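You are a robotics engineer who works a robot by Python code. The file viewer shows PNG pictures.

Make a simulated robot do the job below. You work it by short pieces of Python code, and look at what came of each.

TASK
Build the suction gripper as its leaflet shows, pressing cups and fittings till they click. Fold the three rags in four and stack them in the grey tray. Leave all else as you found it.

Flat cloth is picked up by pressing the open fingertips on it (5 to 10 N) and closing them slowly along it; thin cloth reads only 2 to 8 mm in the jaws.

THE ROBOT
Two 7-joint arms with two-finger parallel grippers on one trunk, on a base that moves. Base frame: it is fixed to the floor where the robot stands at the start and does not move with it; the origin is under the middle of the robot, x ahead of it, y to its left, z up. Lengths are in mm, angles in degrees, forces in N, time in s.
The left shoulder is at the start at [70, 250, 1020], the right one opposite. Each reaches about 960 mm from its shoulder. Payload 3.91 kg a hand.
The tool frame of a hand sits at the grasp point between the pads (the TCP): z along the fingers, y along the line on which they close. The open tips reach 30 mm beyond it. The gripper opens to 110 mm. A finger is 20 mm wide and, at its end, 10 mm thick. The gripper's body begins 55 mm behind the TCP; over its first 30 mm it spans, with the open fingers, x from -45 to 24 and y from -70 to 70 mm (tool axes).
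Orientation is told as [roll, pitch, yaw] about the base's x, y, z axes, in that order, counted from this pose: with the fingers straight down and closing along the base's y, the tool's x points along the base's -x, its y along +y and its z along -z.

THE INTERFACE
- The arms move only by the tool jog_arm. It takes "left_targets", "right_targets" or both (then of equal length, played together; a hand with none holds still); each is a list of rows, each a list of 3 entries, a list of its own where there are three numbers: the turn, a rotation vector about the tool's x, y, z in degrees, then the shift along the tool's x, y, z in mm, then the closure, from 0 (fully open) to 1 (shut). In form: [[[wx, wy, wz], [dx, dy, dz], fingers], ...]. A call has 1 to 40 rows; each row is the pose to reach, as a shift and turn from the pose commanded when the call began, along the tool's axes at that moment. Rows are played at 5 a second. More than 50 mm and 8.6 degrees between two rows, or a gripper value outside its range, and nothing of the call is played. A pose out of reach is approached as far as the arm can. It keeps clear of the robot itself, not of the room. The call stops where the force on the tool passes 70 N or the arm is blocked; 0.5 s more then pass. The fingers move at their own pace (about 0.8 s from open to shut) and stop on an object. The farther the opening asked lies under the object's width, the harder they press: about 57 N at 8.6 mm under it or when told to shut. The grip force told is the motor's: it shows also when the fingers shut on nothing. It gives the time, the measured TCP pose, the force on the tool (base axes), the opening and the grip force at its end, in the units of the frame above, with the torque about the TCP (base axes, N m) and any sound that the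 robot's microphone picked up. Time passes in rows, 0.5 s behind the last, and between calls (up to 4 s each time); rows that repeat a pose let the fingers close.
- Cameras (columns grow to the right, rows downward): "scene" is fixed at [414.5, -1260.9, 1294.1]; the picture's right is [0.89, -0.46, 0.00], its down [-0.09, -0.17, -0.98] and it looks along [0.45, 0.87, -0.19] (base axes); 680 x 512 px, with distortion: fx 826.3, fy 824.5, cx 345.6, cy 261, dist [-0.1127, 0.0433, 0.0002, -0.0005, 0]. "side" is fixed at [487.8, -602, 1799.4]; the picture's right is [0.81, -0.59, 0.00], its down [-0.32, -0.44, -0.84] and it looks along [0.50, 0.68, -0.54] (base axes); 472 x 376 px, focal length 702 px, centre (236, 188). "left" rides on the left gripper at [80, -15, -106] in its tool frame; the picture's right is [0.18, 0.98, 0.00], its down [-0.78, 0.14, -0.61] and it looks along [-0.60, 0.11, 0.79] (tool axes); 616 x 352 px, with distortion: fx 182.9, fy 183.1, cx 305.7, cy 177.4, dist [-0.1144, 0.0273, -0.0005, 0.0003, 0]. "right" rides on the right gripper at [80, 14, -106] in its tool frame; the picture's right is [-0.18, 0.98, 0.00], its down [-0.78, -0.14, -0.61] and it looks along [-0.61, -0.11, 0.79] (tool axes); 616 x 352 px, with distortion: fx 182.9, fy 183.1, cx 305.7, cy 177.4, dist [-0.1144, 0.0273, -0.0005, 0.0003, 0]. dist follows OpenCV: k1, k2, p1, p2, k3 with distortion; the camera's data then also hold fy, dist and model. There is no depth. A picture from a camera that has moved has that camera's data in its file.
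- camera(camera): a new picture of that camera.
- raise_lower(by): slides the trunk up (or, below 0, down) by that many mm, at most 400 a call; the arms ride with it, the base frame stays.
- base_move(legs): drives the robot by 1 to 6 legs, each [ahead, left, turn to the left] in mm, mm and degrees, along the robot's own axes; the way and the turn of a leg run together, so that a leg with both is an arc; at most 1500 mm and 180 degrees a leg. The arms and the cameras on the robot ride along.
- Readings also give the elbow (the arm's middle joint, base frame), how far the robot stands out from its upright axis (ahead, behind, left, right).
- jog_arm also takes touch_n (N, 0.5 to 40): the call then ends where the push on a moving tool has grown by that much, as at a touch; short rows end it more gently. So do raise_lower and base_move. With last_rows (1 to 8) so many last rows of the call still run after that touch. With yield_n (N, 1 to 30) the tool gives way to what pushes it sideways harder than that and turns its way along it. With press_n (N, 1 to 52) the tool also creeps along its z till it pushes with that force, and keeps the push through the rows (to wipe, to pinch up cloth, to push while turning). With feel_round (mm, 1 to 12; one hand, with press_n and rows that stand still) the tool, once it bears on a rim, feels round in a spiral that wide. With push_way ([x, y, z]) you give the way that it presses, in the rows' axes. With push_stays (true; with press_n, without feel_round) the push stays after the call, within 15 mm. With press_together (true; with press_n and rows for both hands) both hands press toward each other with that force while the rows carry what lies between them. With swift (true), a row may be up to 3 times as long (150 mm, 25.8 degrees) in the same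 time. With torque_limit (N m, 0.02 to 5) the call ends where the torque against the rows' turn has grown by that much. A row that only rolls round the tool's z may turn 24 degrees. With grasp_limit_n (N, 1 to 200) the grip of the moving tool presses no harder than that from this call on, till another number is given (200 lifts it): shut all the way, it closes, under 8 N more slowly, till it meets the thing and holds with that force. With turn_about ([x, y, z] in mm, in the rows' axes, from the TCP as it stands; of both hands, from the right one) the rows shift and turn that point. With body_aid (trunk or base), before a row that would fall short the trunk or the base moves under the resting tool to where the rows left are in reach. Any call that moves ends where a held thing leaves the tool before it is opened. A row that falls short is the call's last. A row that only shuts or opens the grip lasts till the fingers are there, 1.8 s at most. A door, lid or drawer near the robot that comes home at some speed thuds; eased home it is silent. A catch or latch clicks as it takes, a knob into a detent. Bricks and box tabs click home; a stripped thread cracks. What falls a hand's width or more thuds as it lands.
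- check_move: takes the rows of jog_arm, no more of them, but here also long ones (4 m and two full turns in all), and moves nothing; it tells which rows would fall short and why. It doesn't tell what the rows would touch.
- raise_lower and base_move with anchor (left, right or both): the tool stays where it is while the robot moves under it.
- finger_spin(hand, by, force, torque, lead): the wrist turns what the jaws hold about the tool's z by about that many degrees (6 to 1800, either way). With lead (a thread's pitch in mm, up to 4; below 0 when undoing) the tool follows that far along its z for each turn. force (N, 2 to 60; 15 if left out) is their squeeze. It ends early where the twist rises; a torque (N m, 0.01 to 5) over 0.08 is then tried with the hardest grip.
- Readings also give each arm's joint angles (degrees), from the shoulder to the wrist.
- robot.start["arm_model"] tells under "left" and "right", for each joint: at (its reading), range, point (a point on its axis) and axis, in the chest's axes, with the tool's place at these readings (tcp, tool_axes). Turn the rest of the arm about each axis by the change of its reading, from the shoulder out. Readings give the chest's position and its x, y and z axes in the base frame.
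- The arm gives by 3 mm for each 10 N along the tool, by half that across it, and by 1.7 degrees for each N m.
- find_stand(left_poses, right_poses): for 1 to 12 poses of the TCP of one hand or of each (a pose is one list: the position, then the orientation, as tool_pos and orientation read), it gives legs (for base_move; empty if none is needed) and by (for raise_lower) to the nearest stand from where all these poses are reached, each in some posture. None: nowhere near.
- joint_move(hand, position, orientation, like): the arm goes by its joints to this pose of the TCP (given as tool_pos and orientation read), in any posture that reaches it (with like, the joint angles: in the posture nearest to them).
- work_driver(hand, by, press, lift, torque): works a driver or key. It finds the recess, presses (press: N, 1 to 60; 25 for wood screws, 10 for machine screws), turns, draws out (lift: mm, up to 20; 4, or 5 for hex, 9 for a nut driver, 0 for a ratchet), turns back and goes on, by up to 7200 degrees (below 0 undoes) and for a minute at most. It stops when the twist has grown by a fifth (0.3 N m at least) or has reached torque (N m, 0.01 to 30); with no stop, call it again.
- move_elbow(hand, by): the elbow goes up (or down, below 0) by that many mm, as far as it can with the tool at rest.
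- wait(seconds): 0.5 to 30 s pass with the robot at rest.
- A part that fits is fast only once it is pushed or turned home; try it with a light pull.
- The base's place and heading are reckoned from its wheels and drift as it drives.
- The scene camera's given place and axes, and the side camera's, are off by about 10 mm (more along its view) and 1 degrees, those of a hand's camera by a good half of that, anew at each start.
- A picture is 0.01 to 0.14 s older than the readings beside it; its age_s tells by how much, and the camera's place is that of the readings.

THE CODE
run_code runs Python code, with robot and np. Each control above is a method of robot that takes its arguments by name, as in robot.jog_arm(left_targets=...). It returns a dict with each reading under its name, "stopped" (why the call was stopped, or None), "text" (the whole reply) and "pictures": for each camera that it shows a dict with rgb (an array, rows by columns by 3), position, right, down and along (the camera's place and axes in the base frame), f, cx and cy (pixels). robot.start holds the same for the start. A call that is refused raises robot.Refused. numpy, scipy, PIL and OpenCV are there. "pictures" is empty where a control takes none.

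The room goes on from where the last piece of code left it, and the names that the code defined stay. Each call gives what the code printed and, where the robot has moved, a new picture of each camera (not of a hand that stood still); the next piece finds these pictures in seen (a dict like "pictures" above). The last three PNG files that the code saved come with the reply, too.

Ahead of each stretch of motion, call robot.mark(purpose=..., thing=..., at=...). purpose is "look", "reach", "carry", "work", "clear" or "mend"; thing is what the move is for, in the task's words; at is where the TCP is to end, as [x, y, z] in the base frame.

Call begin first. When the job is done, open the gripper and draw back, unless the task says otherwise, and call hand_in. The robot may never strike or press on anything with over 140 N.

Request:
begin()

```text
The code runs in /workdir/runs/start0.
time: 0.0
left_tool_pos: [487.4, 410.9, 950.1]
left_orientation: [-0.1, -0.3, -0.5]
left_wrist_force: [0.0, 0.0, 0.0]
left_torque: [0.0, 0.0, 0.0]
left_width: 110.0
left_grip_force: 0.1
left_joint angles: [119.8, 73.2, -105.5, 113.0, 102.6, -98.4, 39.1]
left_elbow: [188.8, 627.0, 1081.8]
right_tool_pos: [500.9, -1.4, 919.7]
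right_orientation: [0.0, 0.1, -0.2]
right_wrist_force: [0.0, 0.0, 0.0]
right_torque: [0.0, 0.0, 0.0]
right_width: 110.0
right_grip_force: 0.1
right_joint angles: [97.6, 20.0, -84.8, 104.8, 98.9, -95.6, 85.7]
right_elbow: [449.0, -368.0, 1071.9]
trunk travel left (down, up): [-455.0, 485.0]
robot x, y, heading: [2.0, -0.7, -0.0]
stands out: [550.0, 290.0, 700.0, 430.0]
chest position: [3.8, 1.5, 1019.3]
chest axes: [[1.0, 0.0, -0.0036], [0.0, 1.0, -0.0014], [0.0036, 0.0014, 1.0]]
at 0 s; pictures: scene, right, left, side
```

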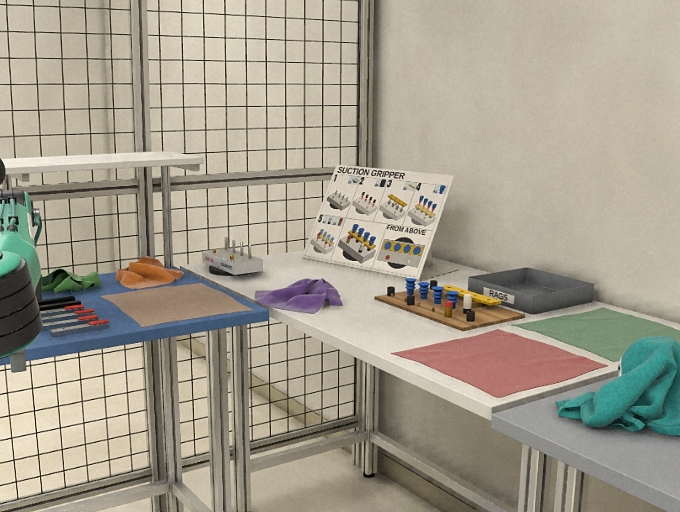

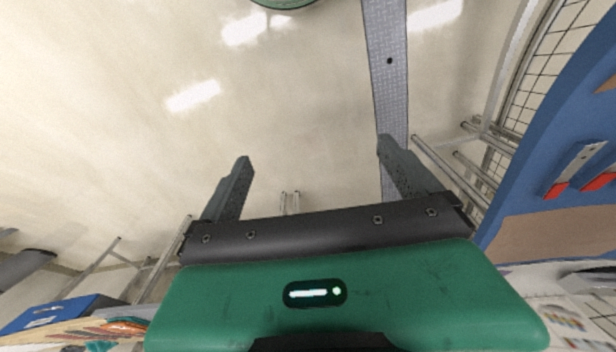

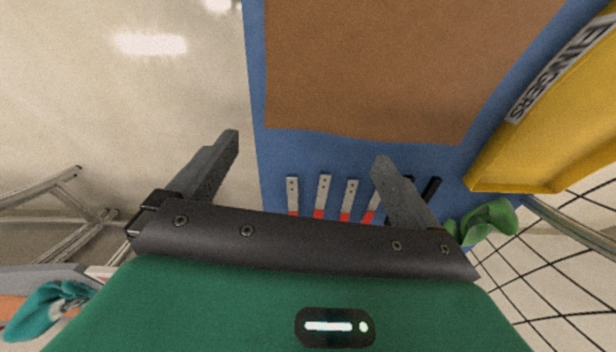

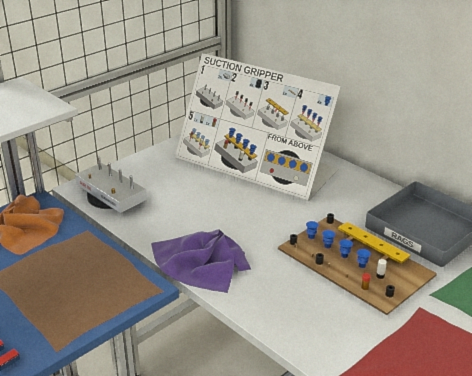

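```python
import numpy as np, cv2, os, json
from PIL import Image
print(os.getcwd())
S=robot.start
print(S.keys())
print(S['arm_model'])
for k,v in S['pictures'].items():
    print(k,{a:b for a,b in v.items() if a!='rgb'})
def up(pic,box,s,name):
    im=Image.fromarray(pic['rgb']).crop(box)
    im=im.resize((int(im.width*s),int(im.height*s)),Image.LANCZOS); im.save(name)
up(S['pictures']['scene'],(290,150,470,290),6,'a.png')
up(S['pictures']['side'],(165,45,350,205),6,'b.png')
up(S['pictures']['side'],(260,170,472,330),5,'c.png')
```

```text
/workdir/runs/start0
dict_keys(['stopped', 'text', 'time', 'left_tool_pos', 'left_orientation', 'left_wrist_force', 'left_torque', 'left_width', 'left_grip_force', 'left_joint angles', 'left_elbow', 'right_tool_pos', 'right_orientation', 'right_wrist_force', 'right_torque', 'right_width', 'right_grip_force', 'right_joint angles', 'right_elbow', 'trunk travel left (down, up)', 'robot x, y, heading', 'stands out', 'chest position', 'chest axes', 'pictures', 'arm_model'])
{'left': {'at': [119.82, 73.16, -105.47, 112.95, 102.64, -98.45, 39.08], 'range': [[-66.0, 170.0], [-23.0, 147.0], [-147.0, 147.0], [2.0, 144.0], [-164.0, 164.0], [-115.0, 115.0], [-172.0, 172.0]], 'point': [[66.3, 172.9, 0.8], [66.3, 248.5, 0.9], [96.4, 363.4, 18.5], [185.3, 625.7, 64.1], [287.2, 566.5, 86.9], [478.6, 407.9, 125.8], [479.2, 407.9, 70.8]], 'axis': [[0.0, -1.0, -0.0014], [-0.5003, -0.0012, 0.8658], [-0.2508, -0.9569, -0.1463], [0.2611, 0.0787, -0.9621], [-0.7606, 0.6305, -0.1548], [-0.6372, -0.7707, -0.0084], [-0.0115, -0.0014, 0.9999]], 'slides': [False, False, False, False, False, False, False], 'tcp': [480.8, 408.1, -64.2], 'tool_axes': [[-0.9999, 0.0089, -0.0115], [0.0089, 1.0, 0.0015], [0.0115, 0.0014, -0.9999]]}, 'right': {'at': [97.62, 20.02, -84.79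, 104.77, 98.89, -95.56, 85.69], 'range': [[-66.0, 170.0], [-23.0, 147.0], [-147.0, 147.0], [2.0, 144.0], [-164.0, 164.0], [-115.0, 115.0], [-172.0, 172.0]], 'point': [[66.3, -175.9, 0.3], [66.3, -251.5, 0.2], [178.0, -292.6, 15.5], [445.2, -369.8, 53.9], [474.0, -254.2, 69.0], [493.5, -4.6, 94.3], [493.8, -4.5, 39.3]], 'axis': [[0.0, -1.0, -0.0014], [0.1361, 0.0014, -0.9907], [0.9308, -0.3426, 0.1274], [-0.1663, -0.0867, 0.9823], [0.0775, 0.9919, 0.1007], [0.9969, -0.0784, 0.0045], [0.0048, 0.0034, -1.0]], 'slides': [False, False, False, False, False, False, False], 'tcp': [494.4, -4.0, -95.7], 'tool_axes': [[-1.0, 0.0031, -0.0048], [0.0031, 1.0, 0.0034], [0.0048, 0.0034, -1.0]]}}
scene {'position': array([  414.5, -1260.9,  1294.1]), 'right': array([ 0.8897, -0.4565,  0.    ]), 'down': array([-0.0886, -0.1726, -0.981 ]), 'along': array([ 0.4478,  0.8728, -0.194 ]), 'f': 826.3, 'cx': 345.6, 'cy': 261.0, 'fy': 824.5, 'dist': array([-0.1127,  0.0433,  0.0002, -0.0005,  0.    ]), 'model': 'radial', 'age_s': 0.049}
right {'position': array([ 421.9,   13. , 1026.8]), 'right': array([1.808e-01, 9.835e-01, 5.000e-04]), 'down': array([ 0.7756, -0.1429,  0.6149]), 'along': array([ 0.6048, -0.1108, -0.7886]), 'f': 182.9, 'cx': 305.7, 'cy': 177.4, 'fy': 183.1, 'dist': array([-0.1144,  0.0273, -0.0005,  0.0003,  0.    ]), 'model': 'radial', 'age_s': 0.042}
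left {'position': array([ 406.6,  397.1, 1056.4]), 'right': array([-0.1699,  0.9854, -0.0024]), 'down': array([0.773 , 0.1348, 0.6199]), 'along': array([ 0.6112,  0.1035, -0.7847]), 'f': 182.9, 'cx': 305.7, 'cy': 177.4, 'fy': 183.1, 'dist': array([-0.1144,  0.0273, -0.0005,  0.0003,  0.    ]), 'model': 'radial', 'age_s': 0.051}
side {'position': array([ 487.8, -602. , 1799.4]), 'right': array([ 0.8054, -0.5928,  0.    ]), 'down': array([-0.3224, -0.4381, -0.8391]), 'along': array([ 0.4974,  0.6758, -0.5439]), 'f': 701.6, 'cx': 236.0, 'cy': 188.0, 'age_s': 0.113}
at 0 s; pictures: a.png, b.png, c.png
```

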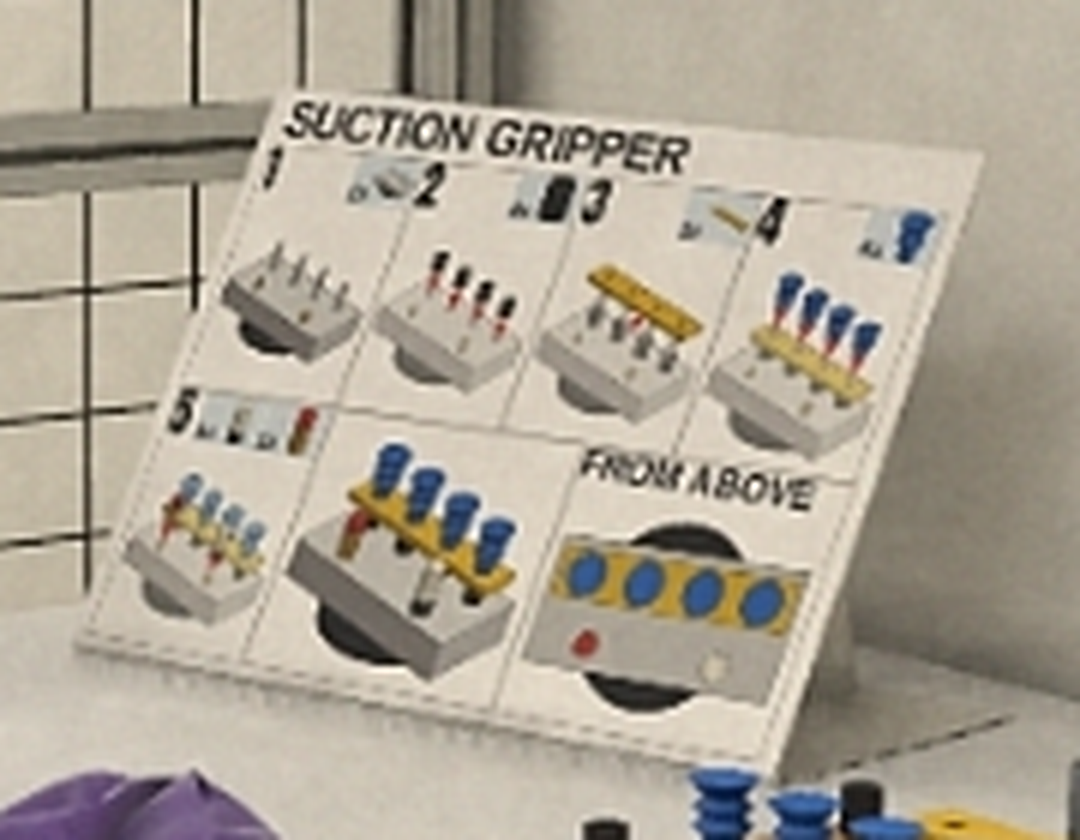

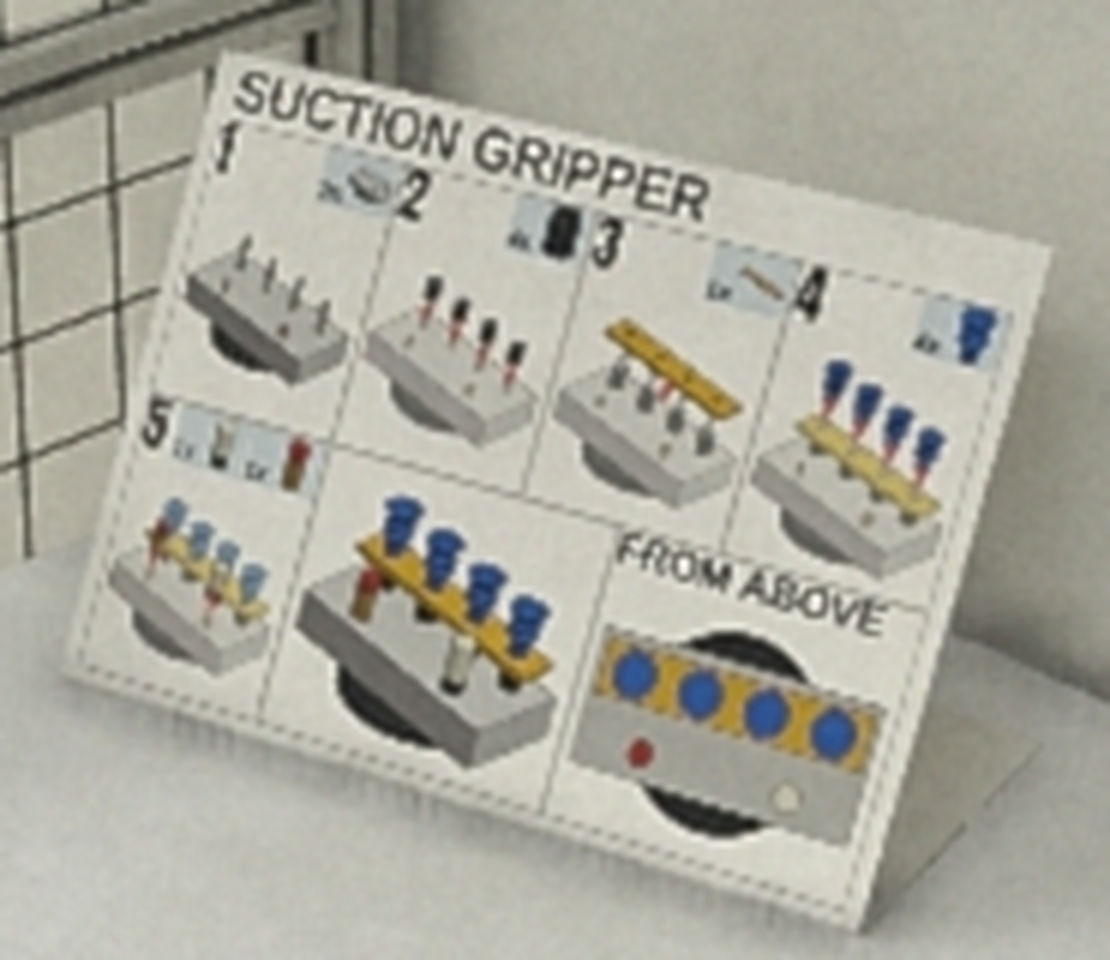

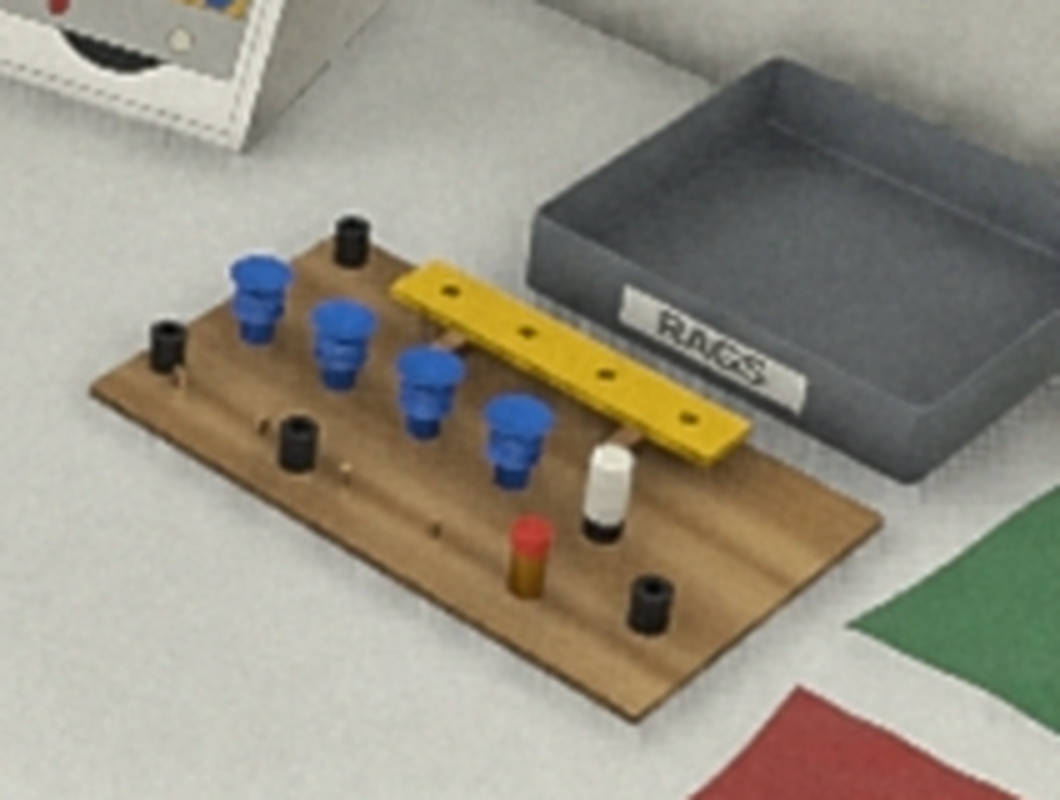

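```python
import time
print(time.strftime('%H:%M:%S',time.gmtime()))
def avg(cam,n=8):
    ps=[robot.camera(camera=cam)['pictures'][cam] for _ in range(n)]
    p=dict(ps[-1]); p['rgb']=np.clip(np.mean([q['rgb'].astype(float) for q in ps],0),0,255).astype(np.uint8); return p
sc0=avg('scene'); sd0=avg('side')
up(sd0,(0,0,472,376),2.6,'a.png')
up(sc0,(0,130,680,512),2.2,'b.png')
up(sd0,(60,140,280,310),6,'c.png')
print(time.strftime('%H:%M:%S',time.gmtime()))
```

```text
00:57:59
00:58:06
at 0 s; pictures: a.png, b.png, c.png
```

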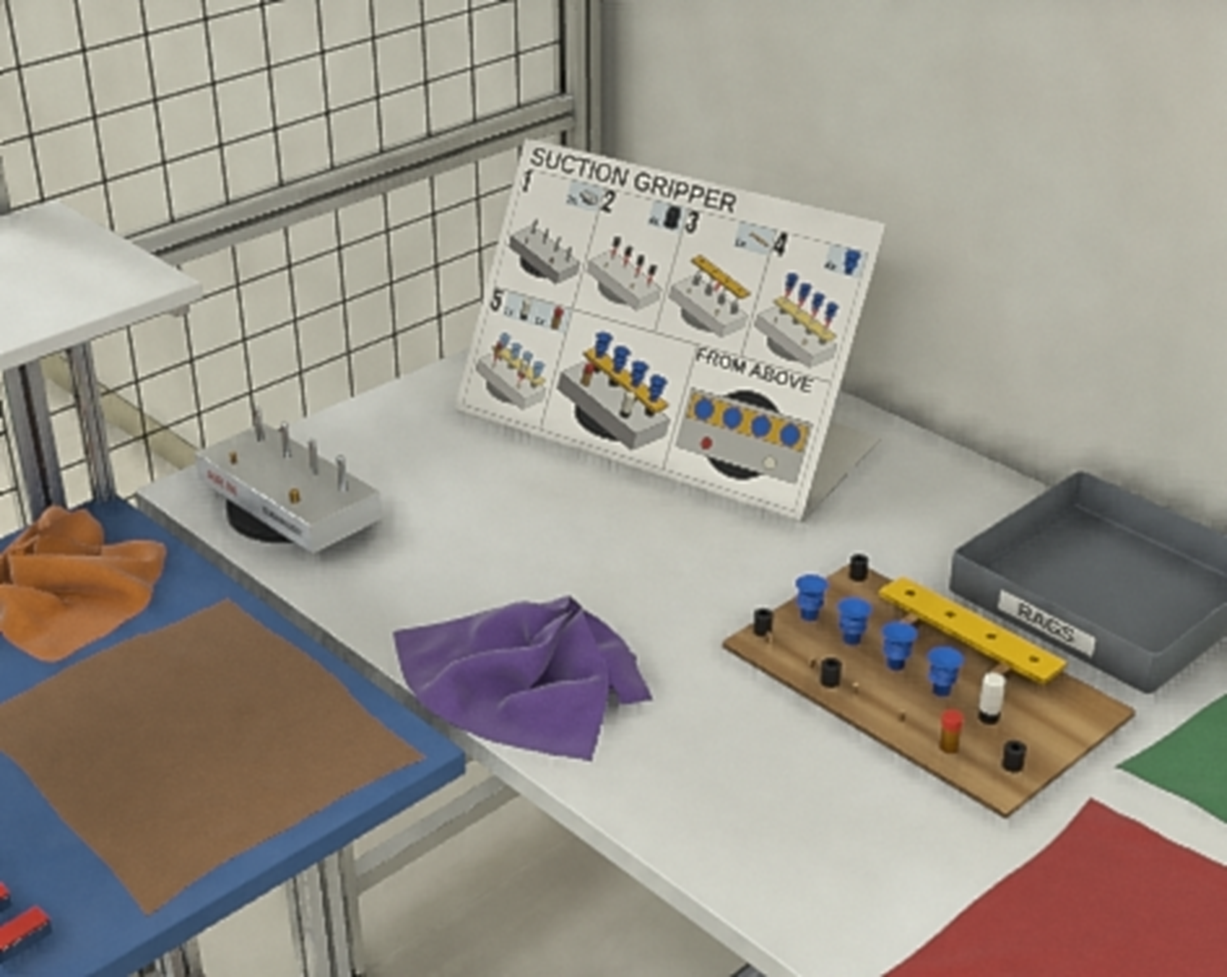

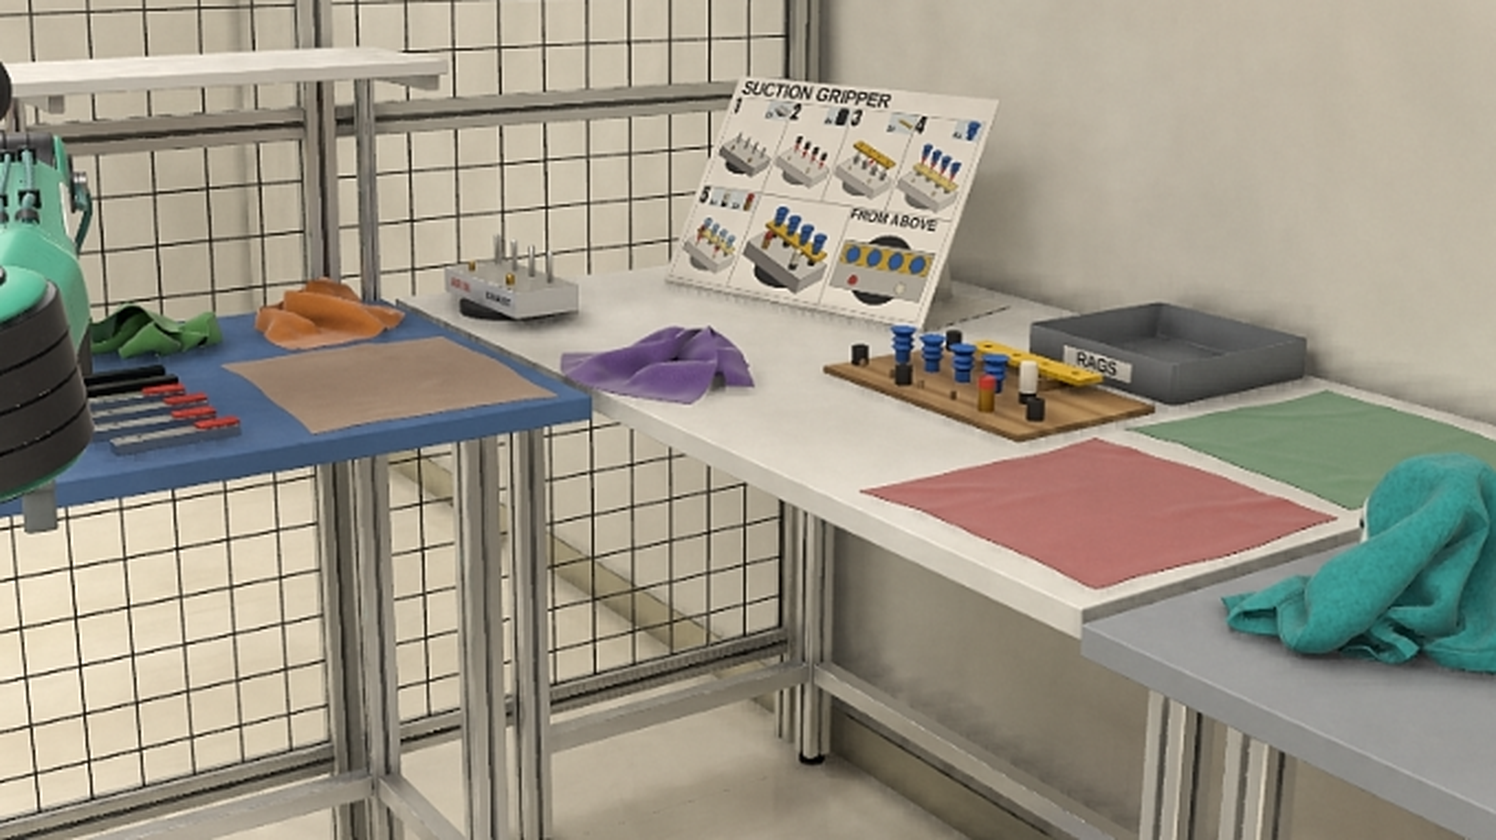

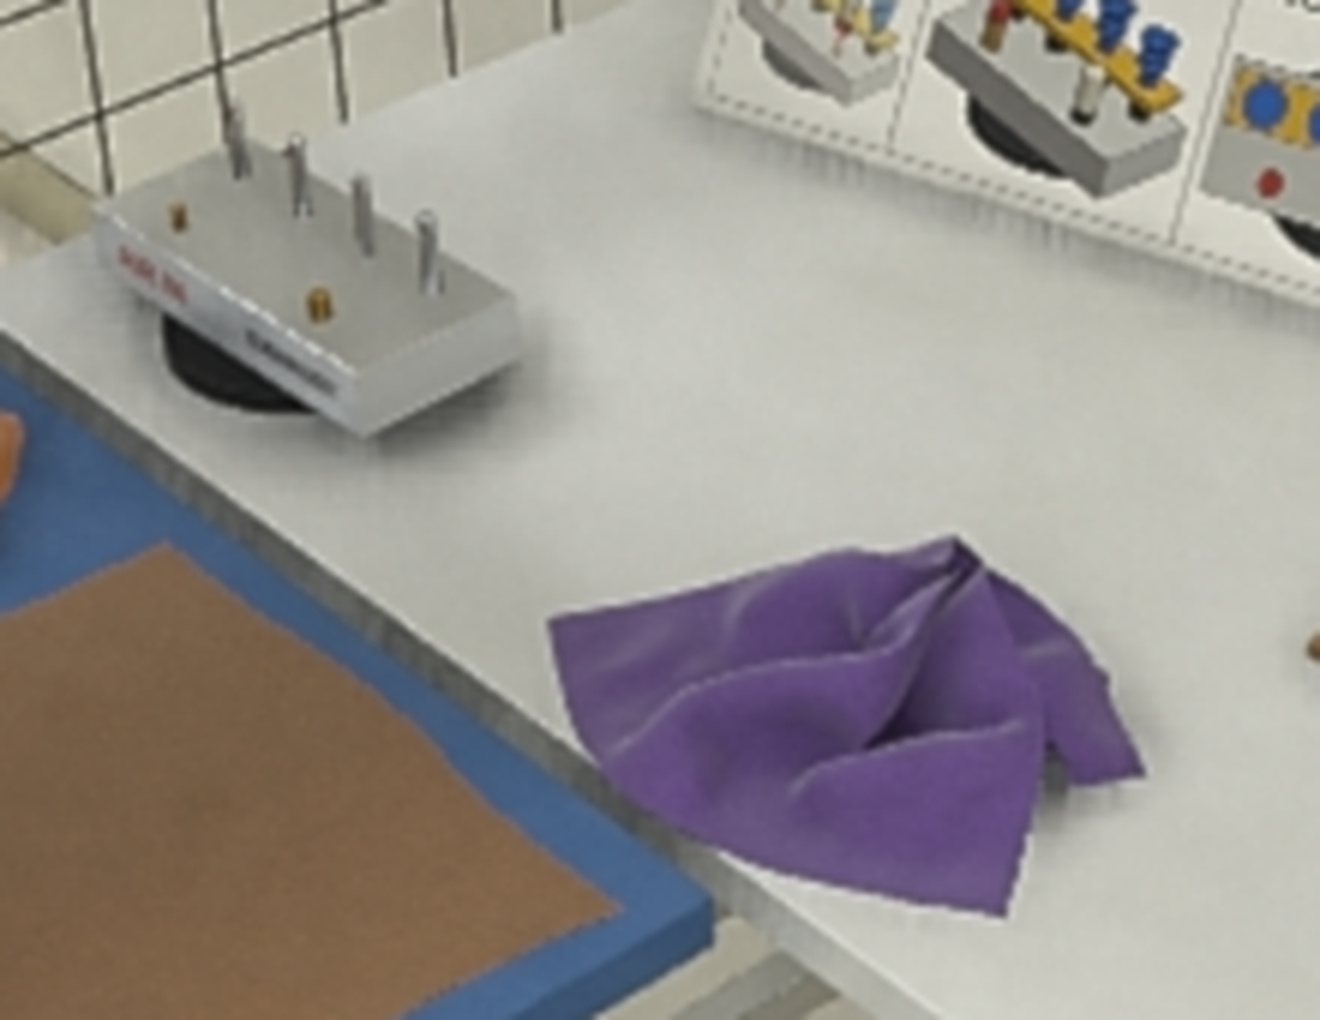

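```python
from scipy.spatial.transform import Rotation as Rot
from scipy.optimize import least_squares
np.set_printoptions(precision=2,suppress=True,linewidth=160)
def Kd(p):
    K=np.array([[p['f'],0,p['cx']],[0,p.get('fy',p['f']),p['cy']],[0,0,1.]])
    return K,np.array(p.get('dist',np.zeros(5)),float)
def Rc(p):
    R=np.array([p['right'],p['down'],p['along']],float).T
    u,s,vt=np.linalg.svd(R); return u@vt
def ray(p,uv):
    K,d=Kd(p)
    n=cv2.undistortPointsIter(np.array(uv,float).reshape(-1,1,2),K,d,None,None,(3,100,1e-10)).reshape(-1,2)
    v=np.c_[n,np.ones(len(n))]@Rc(p).T
    v/=np.linalg.norm(v,axis=1)[:,None]
    return v if np.ndim(uv)>1 else v[0]
def proj(p,X):
    K,d=Kd(p); X=np.array(X,float); c=(X.reshape(-1,3)-p['position'])@Rc(p)
    uv=cv2.projectPoints(c,np.zeros(3),np.zeros(3),K,d)[0].reshape(-1,2)
    return uv if X.ndim>1 else uv[0]
def onz(p,uv,z):
    v=ray(p,uv); o=np.array(p['position'])
    t=(z-o[2])/v[...,2]
    return o+v*np.asarray(t)[...,None]
def tri(obs):
    A=np.zeros((3,3));b=np.zeros(3)
    for p,uv in obs:
        v=ray(p,uv);M=np.eye(3)-np.outer(v,v);A+=M;b+=M@p['position']
    X=np.linalg.solve(A,b)
    return X,[np.round(proj(p,X)-uv,1) for p,uv in obs]
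def A_(x,y): return ((x+.5)/2.6-.5,(y+.5)/2.6-.5)
def B_(x,y): return ((x+.5)/2.2-.5,(y+.5)/2.2-.5+130)
pts={'board FL':(A_(724,644),B_(824,368)),'board FR':(A_(1008,812),B_(1019,437)),'board BR':(A_(1133,711),B_(1154,407)),
'red BL':(A_(1091,800),B_(1096,438)),'green FL':(A_(1119,767),B_(1126,429)),
'leaf BL':(A_(458,409),B_(666,280)),'leaf TR':(A_(885,224),B_(998,100)),'leaf TL':(A_(525,140),B_(739,77)),'leaf BR':(A_(802,519),B_(922,326)),
'tray FL top':(A_(953,554),B_(1030,323)),'tray BL top':(A_(1082,473),B_(1163,303)),'tray FR top':(A_(1150,659),B_(1174,364)),
'pin4 top':(A_(341,458),B_(548,252)),'pin1 top':(A_(257,410),B_(497,236)),
'blue corner':(A_(464,755),B_(590,395)),'brown c':(A_(425,759),B_(557,397)),'purple c':(A_(592,759),B_(692,404)),'purple c2':(A_(651,699),B_(754,386)),
'white top':(A_(993,678),B_(1028,364)),'red top':(A_(952,716),B_(987,378)),'cup1':(A_(811,581),B_(903,328)),'cup4':(A_(946,654),B_(995,357)),
}
for k,(a,b) in pts.items(): print(k,*tri([(sd0,a),(sc0,b)]))
```

```text
board FL [1296.74  329.89  848.94] [array([ 2.7, -1.2]), array([-2.7,  1. ])]
board FR [1345.5    49.61  839.58] [array([ 2.4, -1.1]), array([-2.4,  1. ])]
board BR [1517.38   71.46  840.33] [array([ 3.1, -1.4]), array([-3. ,  1.5])]
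red BL [1411.64   23.33  835.86] [array([ 3. , -1.3]), array([-2.9,  1.3])]
green FL [1457.62   36.17  835.63] [array([ 2.4, -1.1]), array([-2.4,  1.1])]
leaf BL [1317.17  778.03  862.19] [array([ 3.4, -1.3]), array([-3.4,  1. ])]
leaf TR [1608.08  485.12 1097.47] [array([ 4., -2.]), array([-3.7,  1.8])]
leaf TL [1443.25  828.91 1106.18] [array([ 4. , -1.7]), array([-3.8,  1.4])]
leaf BR [1473.55  427.58  855.13] [array([ 3.6, -1.6]), array([-3.6,  1.5])]
tray FL top [1513.3   276.18  883.86] [array([ 3.5, -1.6]), array([-3.4,  1.6])]
tray BL top [1712.28  301.92  880.94] [array([ 3.9, -1.8]), array([-3.8,  1.9])]
tray FR top [1544.76   80.89  876.76] [array([ 4.3, -1.9]), array([-4.1,  2. ])]
pin4 top [1121.26  662.28  932.86] [array([ 2.9, -1.1]), array([-2.7,  0.7])]
pin1 top [1099.23  779.48  935.48] [array([ 3.3, -1.2]), array([-3.2,  0.7])]
blue corner [1042.99  341.57  848.14] [array([ 2.8, -1.2]), array([-2.8,  0.8])]
brown c [1016.07  358.1   845.8 ] [array([ 2.4, -1. ]), array([-2.3,  0.6])]
purple c [1125.09  283.42  842.61] [array([ 2.9, -1.2]), array([-2.9,  0.9])]
purple c2 [1206.81  313.21  844.03] [array([ 3.1, -1.3]), array([-3.1,  1. ])]
white top [1414.41  136.38  881.31] [array([ 2.7, -1.2]), array([-2.7,  1.2])]
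red top [1359.98  126.7   875.72] [array([ 3. , -1.3]), array([-2.9,  1.3])]
cup1 [1384.22  319.64  883.84] [array([ 3. , -1.3]), array([-3. ,  1.2])]
cup4 [1407.85  182.45  879.43] [array([ 2.6, -1.2]), array([-2.5,  1.1])]
at 0 s; pictures: none, as the robot has not moved
```

```python
from PIL import ImageDraw
def ortho(p,z,xr,yr,s=1.0,grid=100,name=None):
    # picture: up = +x, left = +y
    H=int((xr[1]-xr[0])*s);W=int((yr[1]-yr[0])*s)
    xs=xr[1]-(np.arange(H)+.5)/s; ys=yr[1]-(np.arange(W)+.5)/s
    X,Y=np.meshgrid(xs,ys,indexing='ij')
    P=np.stack([X,Y,np.full_like(X,z)],-1).reshape(-1,3)
    c=(P-p['position'])@Rc(p); K,d=Kd(p)
    zc=np.maximum(c[:,2],1e-6); x=c[:,0]/zc;y=c[:,1]/zc;r2=x*x+y*y
    k=1+d[0]*r2+d[1]*r2*r2+d[4]*r2**3
    xd=x*k+2*d[2]*x*y+d[3]*(r2+2*x*x); yd=y*k+d[2]*(r2+2*y*y)+2*d[3]*x*y
    u=K[0,0]*xd+K[0,2];v=K[1,1]*yd+K[1,2]
    bad=(c[:,2]<1)|(r2>8);u[bad]=-10;v[bad]=-10
    im=cv2.remap(p['rgb'],u.reshape(H,W).astype(np.float32),v.reshape(H,W).astype(np.float32),cv2.INTER_CUBIC)
    if name:
        I=Image.fromarray(im);D=ImageDraw.Draw(I,'RGBA')
        if grid:
            for gx in np.arange(np.ceil(xr[0]/grid)*grid,xr[1],grid):
                r=(xr[1]-gx)*s;D.line([(0,r),(W,r)],fill=(0,255,255,70));D.text((2,r),str(int(gx)),fill=(255,255,0,255))
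            for gy in np.arange(np.ceil(yr[0]/grid)*grid,yr[1],grid):
                r=(yr[1]-gy)*s;D.line([(r,0),(r,H)],fill=(0,255,255,70));D.text((r+2,2),str(int(gy)),fill=(255,255,0,255))
        I.save(name)
    return im
ortho(sc0,838,(500,1900),(-700,1000),0.8,name='a.png');ortho(sd0,838,(500,1900),(-700,1000),0.8,name='b.png')
ortho(S['pictures']['left'],845,(100,1100),(0,1100),1,name='c.png');
```

```text
at 0 s; pictures: a.png, b.png, c.png
```

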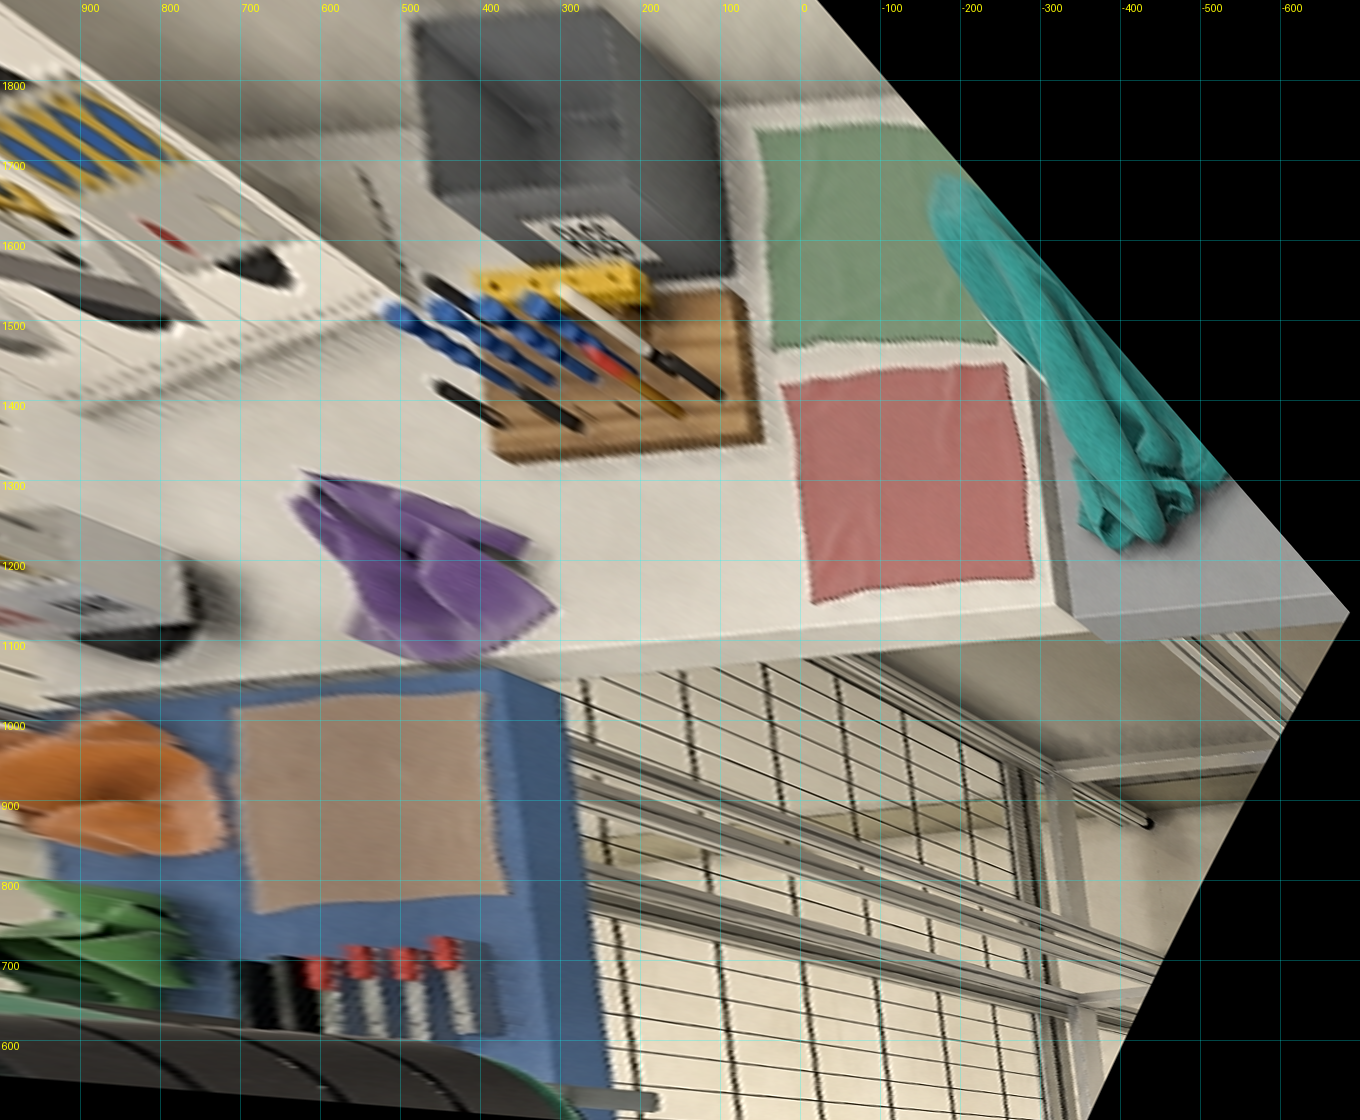

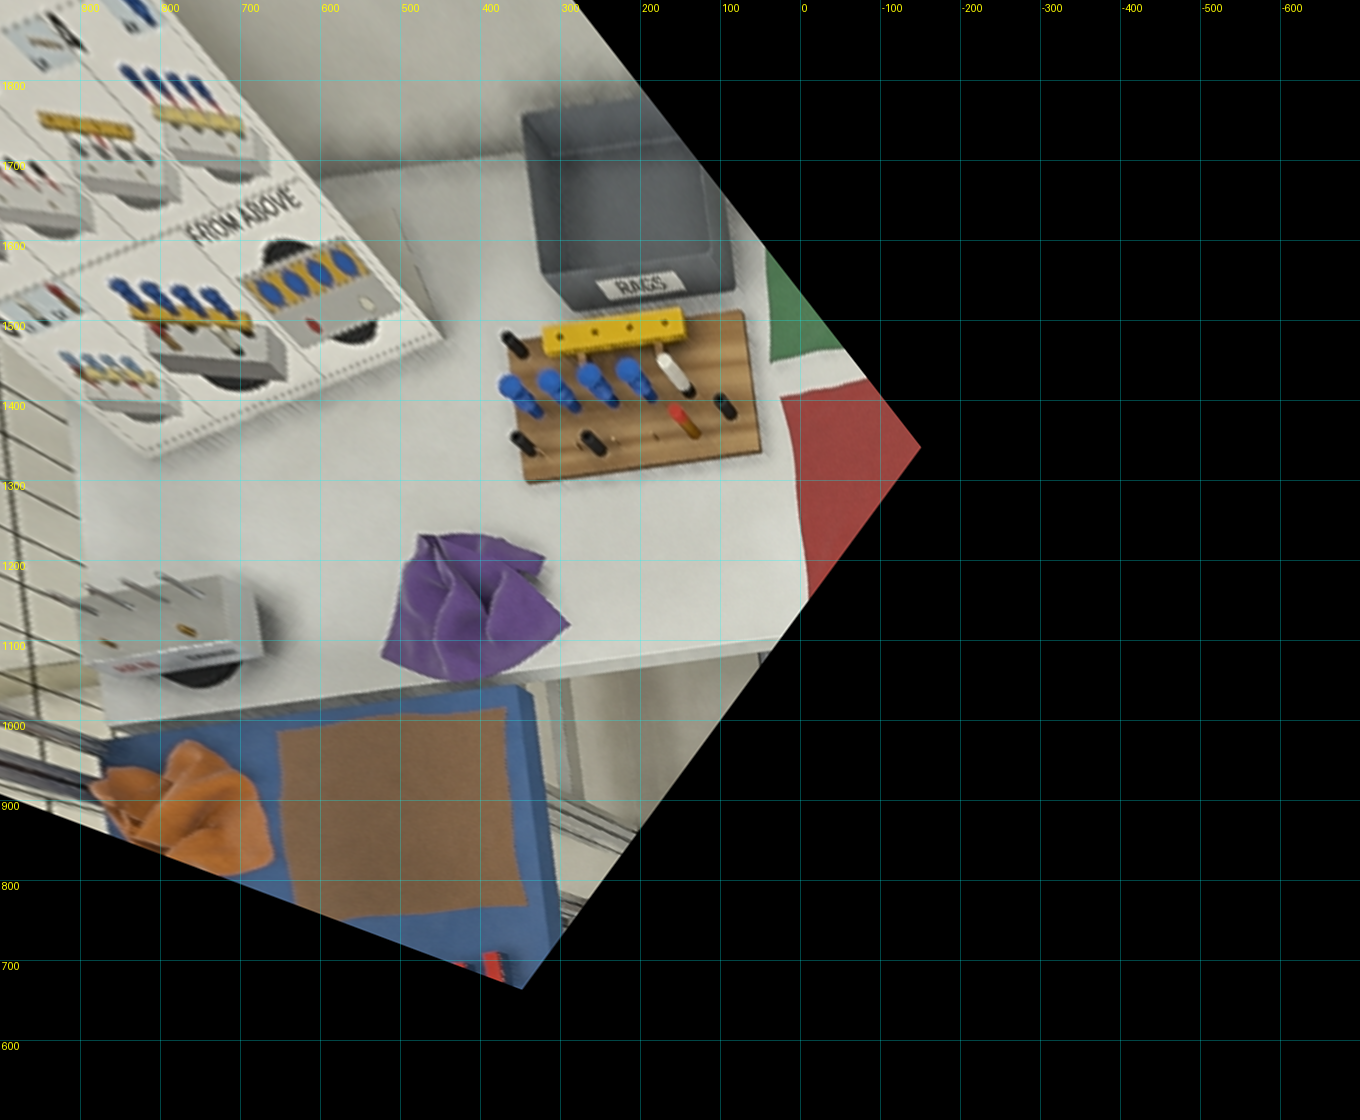

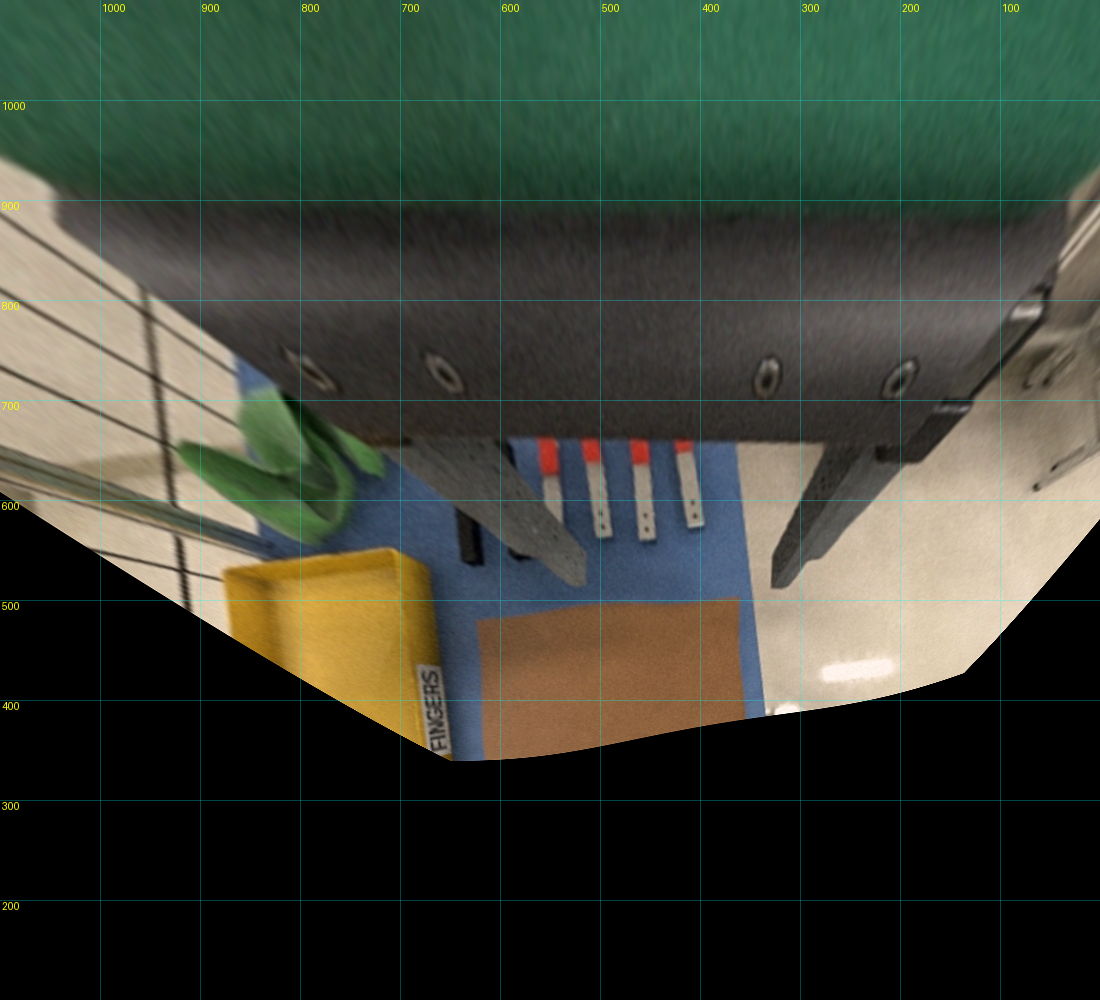

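```python
pts={'shelf FR top':(A_(201,285),B_(447,56)),'shelf BR top':(A_(60,200),B_(372,48)),'blue back':(A_(115,498),B_(385,300))}
for k,(a,b) in pts.items(): print(k,*tri([(sd0,a),(sc0,b)]))
pr=S['pictures']['right'];pl=S['pictures']['left']
for z in (0,100,200,300): print(z,onz(pr,[(285,9),(255,2),(315,2)],z))
sdL=avg('side',16); scL=avg('scene',16)
q=np.float32([A_(525,140),A_(885,224),A_(802,519),A_(458,409)])
W,H=1440,1020
M=cv2.getPerspectiveTransform(q,np.float32([(20,20),(W-20,20),(W-20,H-20),(20,H-20)]))
Image.fromarray(cv2.warpPerspective(sdL['rgb'],M,(W,H),flags=cv2.INTER_LANCZOS4)).save('a.png')
pr=avg('right',6);pl=avg('left',6)
up(pr,(0,0,616,352),2.5,'b.png');up(pl,(0,0,616,352),2.5,'c.png')
```

```text
shelf FR top [ 993.25  614.79 1162.83] [array([ 3.8, -1.3]), array([-3.3,  0.7])]
shelf BR top [ 970.94  839.5  1160.05] [array([ 4.2, -1.2]), array([-3.7,  0.6])]
blue back [971.22 830.79 860.29] [array([ 4.4, -1.4]), array([-4.2,  0.7])]
0 [[ 276.54  -52.      0.  ]
 [ 226.65 -173.5     0.  ]
 [ 276.59   80.66    0.  ]]
100 [[ 290.69  -45.67  100.  ]
 [ 245.67 -155.33  100.  ]
 [ 290.74   74.07  100.  ]]
200 [[ 304.85  -39.34  200.  ]
 [ 264.68 -137.17  200.  ]
 [ 304.89   67.48  200.  ]]
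300 [[ 319.01  -33.01  300.  ]
 [ 283.7  -119.01  300.  ]
 [ 319.04   60.89  300.  ]]
at 0 s; pictures: a.png, b.png, c.png
```

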